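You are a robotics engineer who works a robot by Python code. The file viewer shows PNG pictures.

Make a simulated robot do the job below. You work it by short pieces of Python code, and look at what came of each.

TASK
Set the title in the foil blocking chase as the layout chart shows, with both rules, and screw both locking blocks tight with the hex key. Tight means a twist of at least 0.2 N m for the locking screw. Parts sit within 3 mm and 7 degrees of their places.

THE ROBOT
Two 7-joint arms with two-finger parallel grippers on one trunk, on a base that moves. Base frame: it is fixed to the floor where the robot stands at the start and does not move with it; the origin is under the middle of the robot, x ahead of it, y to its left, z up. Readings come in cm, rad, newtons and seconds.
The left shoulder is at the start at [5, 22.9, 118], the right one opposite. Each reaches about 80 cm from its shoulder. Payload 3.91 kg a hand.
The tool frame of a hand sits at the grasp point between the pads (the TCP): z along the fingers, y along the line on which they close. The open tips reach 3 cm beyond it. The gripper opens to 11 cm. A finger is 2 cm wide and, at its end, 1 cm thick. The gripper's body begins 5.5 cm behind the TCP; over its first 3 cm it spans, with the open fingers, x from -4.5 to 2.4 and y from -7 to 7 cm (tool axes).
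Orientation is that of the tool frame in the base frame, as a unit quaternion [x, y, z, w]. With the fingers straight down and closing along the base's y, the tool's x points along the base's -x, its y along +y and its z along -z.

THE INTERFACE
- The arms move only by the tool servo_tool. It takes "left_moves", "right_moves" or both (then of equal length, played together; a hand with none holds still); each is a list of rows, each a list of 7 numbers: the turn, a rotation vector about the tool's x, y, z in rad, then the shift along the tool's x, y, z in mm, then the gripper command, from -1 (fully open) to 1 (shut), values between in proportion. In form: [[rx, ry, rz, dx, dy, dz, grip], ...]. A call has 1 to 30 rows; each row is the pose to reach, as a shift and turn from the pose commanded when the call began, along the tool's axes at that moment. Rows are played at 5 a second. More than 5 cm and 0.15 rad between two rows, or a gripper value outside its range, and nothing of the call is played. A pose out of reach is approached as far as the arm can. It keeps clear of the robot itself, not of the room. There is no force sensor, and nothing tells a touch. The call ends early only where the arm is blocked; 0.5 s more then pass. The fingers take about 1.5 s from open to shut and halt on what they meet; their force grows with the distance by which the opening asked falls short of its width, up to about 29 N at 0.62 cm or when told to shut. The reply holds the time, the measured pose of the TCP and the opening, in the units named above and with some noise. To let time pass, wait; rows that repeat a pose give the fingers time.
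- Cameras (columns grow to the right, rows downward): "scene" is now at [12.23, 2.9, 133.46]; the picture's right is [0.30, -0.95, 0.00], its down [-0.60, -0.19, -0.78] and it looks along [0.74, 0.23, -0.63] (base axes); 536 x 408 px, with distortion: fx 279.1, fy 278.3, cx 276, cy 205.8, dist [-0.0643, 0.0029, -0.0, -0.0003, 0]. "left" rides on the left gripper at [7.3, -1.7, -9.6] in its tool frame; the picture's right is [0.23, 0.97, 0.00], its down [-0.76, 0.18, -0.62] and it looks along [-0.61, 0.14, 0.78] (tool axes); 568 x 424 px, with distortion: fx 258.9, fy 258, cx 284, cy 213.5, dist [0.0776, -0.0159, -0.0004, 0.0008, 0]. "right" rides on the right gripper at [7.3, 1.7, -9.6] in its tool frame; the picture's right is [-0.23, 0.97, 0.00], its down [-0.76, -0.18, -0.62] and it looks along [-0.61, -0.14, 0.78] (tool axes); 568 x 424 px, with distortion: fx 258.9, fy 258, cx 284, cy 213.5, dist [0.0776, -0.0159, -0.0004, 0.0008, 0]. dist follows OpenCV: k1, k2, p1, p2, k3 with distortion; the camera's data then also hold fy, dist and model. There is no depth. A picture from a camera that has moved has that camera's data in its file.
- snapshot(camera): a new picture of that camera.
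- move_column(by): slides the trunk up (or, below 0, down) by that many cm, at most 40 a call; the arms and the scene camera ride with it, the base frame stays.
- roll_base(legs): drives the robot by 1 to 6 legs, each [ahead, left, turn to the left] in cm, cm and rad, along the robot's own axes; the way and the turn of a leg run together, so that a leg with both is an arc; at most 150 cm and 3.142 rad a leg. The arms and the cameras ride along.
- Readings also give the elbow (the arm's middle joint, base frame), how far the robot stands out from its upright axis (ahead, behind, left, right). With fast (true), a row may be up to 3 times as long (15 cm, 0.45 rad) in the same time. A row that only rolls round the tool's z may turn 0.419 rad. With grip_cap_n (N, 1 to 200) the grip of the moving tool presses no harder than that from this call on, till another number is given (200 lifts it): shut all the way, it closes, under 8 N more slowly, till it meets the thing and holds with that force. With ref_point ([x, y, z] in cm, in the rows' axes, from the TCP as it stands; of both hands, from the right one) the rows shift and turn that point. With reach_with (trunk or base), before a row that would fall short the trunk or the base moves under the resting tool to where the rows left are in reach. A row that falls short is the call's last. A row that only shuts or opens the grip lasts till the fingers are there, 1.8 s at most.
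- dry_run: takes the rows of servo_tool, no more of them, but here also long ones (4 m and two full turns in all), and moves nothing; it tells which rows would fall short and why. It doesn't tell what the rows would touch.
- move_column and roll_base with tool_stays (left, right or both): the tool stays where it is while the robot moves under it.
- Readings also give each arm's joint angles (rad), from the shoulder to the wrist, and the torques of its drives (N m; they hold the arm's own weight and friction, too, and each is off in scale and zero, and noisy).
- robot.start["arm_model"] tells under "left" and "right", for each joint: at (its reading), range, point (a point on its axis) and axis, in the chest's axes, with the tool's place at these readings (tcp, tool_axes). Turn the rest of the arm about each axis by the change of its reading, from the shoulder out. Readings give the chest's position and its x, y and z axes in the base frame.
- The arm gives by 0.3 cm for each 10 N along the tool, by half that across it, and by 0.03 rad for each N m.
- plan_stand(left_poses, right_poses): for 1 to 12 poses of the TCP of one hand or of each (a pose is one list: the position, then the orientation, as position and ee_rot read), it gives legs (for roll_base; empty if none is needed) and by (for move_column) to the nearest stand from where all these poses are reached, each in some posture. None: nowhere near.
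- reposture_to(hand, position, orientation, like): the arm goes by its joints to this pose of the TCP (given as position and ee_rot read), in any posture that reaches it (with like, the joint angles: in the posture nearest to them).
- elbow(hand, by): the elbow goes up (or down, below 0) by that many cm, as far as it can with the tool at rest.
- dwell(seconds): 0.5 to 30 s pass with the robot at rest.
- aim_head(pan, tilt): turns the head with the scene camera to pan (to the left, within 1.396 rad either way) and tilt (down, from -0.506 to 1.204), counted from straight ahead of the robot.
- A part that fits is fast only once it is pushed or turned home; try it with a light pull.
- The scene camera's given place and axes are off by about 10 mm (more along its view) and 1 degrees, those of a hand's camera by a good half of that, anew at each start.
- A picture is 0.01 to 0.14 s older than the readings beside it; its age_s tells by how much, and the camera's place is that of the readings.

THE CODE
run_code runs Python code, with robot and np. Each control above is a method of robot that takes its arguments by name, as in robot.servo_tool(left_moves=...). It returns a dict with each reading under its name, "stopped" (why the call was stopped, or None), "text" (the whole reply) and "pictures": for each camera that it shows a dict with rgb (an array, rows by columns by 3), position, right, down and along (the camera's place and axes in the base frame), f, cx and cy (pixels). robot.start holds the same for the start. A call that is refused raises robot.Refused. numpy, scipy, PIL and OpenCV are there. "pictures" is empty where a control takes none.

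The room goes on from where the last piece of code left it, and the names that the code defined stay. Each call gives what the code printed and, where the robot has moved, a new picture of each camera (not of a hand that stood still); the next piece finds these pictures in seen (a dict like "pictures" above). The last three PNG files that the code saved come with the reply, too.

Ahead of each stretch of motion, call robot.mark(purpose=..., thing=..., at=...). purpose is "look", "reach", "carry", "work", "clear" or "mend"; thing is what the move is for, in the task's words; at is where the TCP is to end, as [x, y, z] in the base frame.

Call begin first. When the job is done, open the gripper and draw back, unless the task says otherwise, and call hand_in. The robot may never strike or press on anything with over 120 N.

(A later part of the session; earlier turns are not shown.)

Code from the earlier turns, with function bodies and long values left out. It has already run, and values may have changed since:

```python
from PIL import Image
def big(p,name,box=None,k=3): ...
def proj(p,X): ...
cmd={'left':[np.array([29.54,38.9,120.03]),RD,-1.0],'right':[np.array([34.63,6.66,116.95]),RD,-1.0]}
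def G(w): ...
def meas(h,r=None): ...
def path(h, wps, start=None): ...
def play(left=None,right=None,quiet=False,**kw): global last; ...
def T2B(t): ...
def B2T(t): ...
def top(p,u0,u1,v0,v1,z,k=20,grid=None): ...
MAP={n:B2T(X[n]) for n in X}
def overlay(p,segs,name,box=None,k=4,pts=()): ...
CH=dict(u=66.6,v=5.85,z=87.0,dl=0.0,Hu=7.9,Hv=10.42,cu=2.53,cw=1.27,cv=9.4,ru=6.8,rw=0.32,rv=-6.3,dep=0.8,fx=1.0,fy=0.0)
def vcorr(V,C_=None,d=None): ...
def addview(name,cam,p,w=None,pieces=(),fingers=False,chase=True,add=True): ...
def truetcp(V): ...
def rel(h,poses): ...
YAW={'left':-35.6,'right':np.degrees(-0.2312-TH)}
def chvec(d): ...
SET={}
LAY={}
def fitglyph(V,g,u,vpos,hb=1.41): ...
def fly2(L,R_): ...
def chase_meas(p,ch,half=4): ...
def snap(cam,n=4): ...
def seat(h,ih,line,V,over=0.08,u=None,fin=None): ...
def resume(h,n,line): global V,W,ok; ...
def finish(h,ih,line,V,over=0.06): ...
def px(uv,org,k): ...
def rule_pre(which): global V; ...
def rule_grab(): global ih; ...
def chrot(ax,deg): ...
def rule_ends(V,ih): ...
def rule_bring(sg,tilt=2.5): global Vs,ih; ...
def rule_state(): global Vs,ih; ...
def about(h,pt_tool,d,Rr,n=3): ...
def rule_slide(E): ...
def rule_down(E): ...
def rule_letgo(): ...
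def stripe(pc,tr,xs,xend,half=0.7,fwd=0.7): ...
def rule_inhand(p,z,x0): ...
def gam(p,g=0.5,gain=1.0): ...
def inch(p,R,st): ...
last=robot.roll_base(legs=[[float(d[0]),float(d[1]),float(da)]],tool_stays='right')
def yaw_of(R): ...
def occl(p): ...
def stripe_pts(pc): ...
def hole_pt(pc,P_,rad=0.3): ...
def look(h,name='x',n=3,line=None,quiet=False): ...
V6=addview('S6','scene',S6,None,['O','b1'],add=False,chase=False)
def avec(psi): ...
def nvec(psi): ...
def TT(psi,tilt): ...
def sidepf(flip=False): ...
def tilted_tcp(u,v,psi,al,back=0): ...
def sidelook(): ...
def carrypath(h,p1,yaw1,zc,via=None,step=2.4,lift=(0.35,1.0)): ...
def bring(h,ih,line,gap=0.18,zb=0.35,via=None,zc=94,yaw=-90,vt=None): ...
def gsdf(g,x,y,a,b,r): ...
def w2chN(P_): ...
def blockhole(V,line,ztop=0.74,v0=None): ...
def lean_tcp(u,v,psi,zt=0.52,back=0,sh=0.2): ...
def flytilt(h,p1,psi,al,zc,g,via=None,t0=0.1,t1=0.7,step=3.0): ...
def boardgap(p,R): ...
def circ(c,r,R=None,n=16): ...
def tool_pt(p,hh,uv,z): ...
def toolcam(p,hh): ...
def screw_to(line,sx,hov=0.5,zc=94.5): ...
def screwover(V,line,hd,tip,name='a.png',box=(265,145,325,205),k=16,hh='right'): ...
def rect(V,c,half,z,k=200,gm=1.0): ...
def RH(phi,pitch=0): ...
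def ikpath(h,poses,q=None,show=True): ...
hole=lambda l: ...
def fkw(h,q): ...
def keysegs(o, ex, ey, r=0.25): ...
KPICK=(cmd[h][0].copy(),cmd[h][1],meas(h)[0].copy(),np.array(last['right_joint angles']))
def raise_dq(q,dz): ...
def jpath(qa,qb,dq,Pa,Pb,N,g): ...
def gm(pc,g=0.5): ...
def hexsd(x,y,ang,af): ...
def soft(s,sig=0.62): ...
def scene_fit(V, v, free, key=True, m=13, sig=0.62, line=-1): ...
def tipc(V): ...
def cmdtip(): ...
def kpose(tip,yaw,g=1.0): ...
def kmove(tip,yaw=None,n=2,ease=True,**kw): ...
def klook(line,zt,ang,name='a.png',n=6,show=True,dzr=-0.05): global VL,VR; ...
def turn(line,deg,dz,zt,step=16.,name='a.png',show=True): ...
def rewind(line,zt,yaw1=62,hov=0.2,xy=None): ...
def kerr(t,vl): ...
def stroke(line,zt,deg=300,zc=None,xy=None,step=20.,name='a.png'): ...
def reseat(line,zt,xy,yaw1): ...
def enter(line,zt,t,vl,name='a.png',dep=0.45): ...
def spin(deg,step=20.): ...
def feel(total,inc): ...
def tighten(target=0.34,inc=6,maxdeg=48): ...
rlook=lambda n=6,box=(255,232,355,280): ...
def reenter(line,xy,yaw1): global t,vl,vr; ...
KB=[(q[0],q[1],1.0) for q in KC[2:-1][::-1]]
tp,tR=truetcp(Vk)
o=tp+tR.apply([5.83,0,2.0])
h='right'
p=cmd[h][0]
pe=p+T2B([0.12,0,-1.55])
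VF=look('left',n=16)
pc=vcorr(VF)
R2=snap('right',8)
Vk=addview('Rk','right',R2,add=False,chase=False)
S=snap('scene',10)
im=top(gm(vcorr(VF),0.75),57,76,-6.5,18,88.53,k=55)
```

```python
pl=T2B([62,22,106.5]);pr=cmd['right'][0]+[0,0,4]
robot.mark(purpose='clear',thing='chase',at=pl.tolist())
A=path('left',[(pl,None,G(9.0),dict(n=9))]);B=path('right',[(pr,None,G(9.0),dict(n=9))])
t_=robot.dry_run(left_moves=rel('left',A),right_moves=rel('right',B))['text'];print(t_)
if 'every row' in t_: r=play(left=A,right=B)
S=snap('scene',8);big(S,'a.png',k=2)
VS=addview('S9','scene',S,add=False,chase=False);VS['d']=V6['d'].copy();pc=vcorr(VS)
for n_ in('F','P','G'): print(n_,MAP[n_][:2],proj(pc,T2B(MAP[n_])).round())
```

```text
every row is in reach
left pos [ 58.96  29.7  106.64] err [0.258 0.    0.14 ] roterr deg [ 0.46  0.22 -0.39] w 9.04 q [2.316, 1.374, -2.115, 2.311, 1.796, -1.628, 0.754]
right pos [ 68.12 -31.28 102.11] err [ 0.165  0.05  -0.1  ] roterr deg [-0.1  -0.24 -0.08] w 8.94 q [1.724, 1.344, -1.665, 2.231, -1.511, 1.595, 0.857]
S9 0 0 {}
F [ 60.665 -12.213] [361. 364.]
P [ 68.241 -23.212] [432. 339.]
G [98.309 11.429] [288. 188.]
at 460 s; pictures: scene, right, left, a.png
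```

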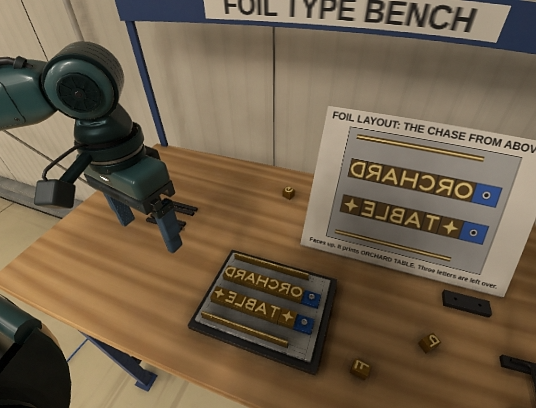

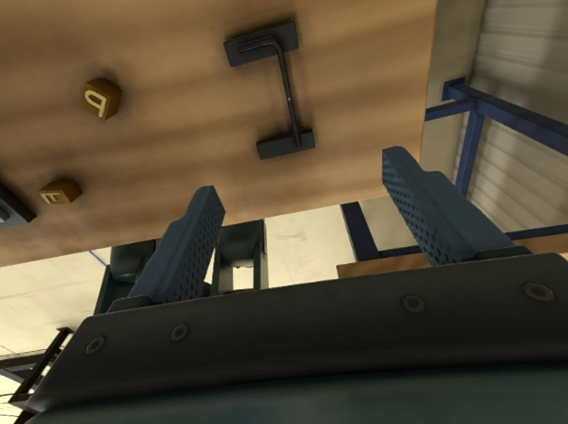

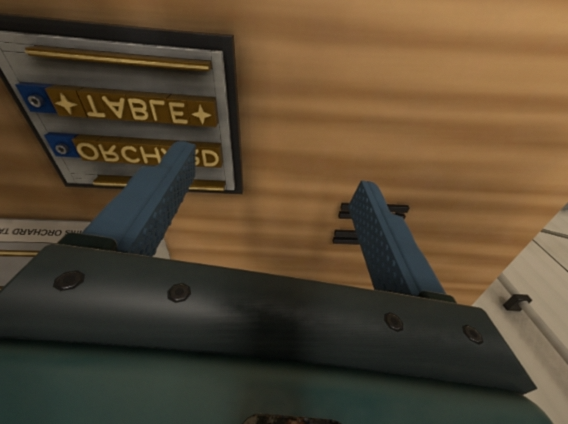

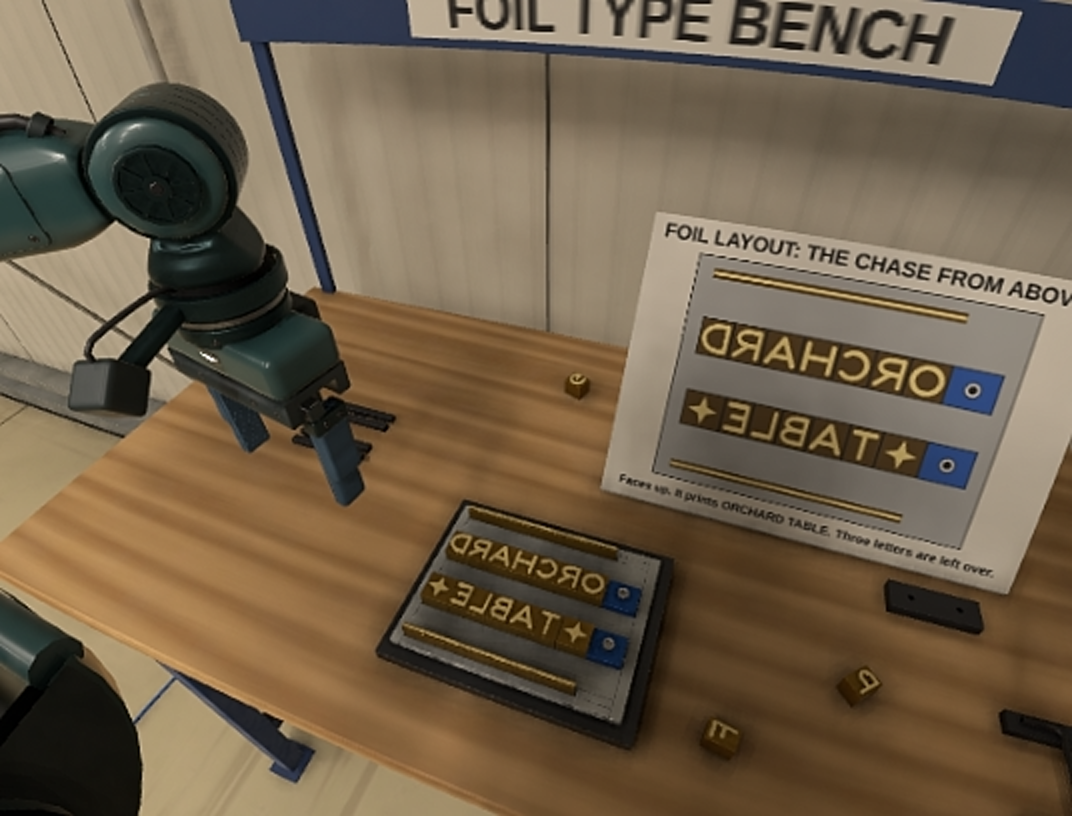

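Request:
hand_in()

```text
Handed in.
```

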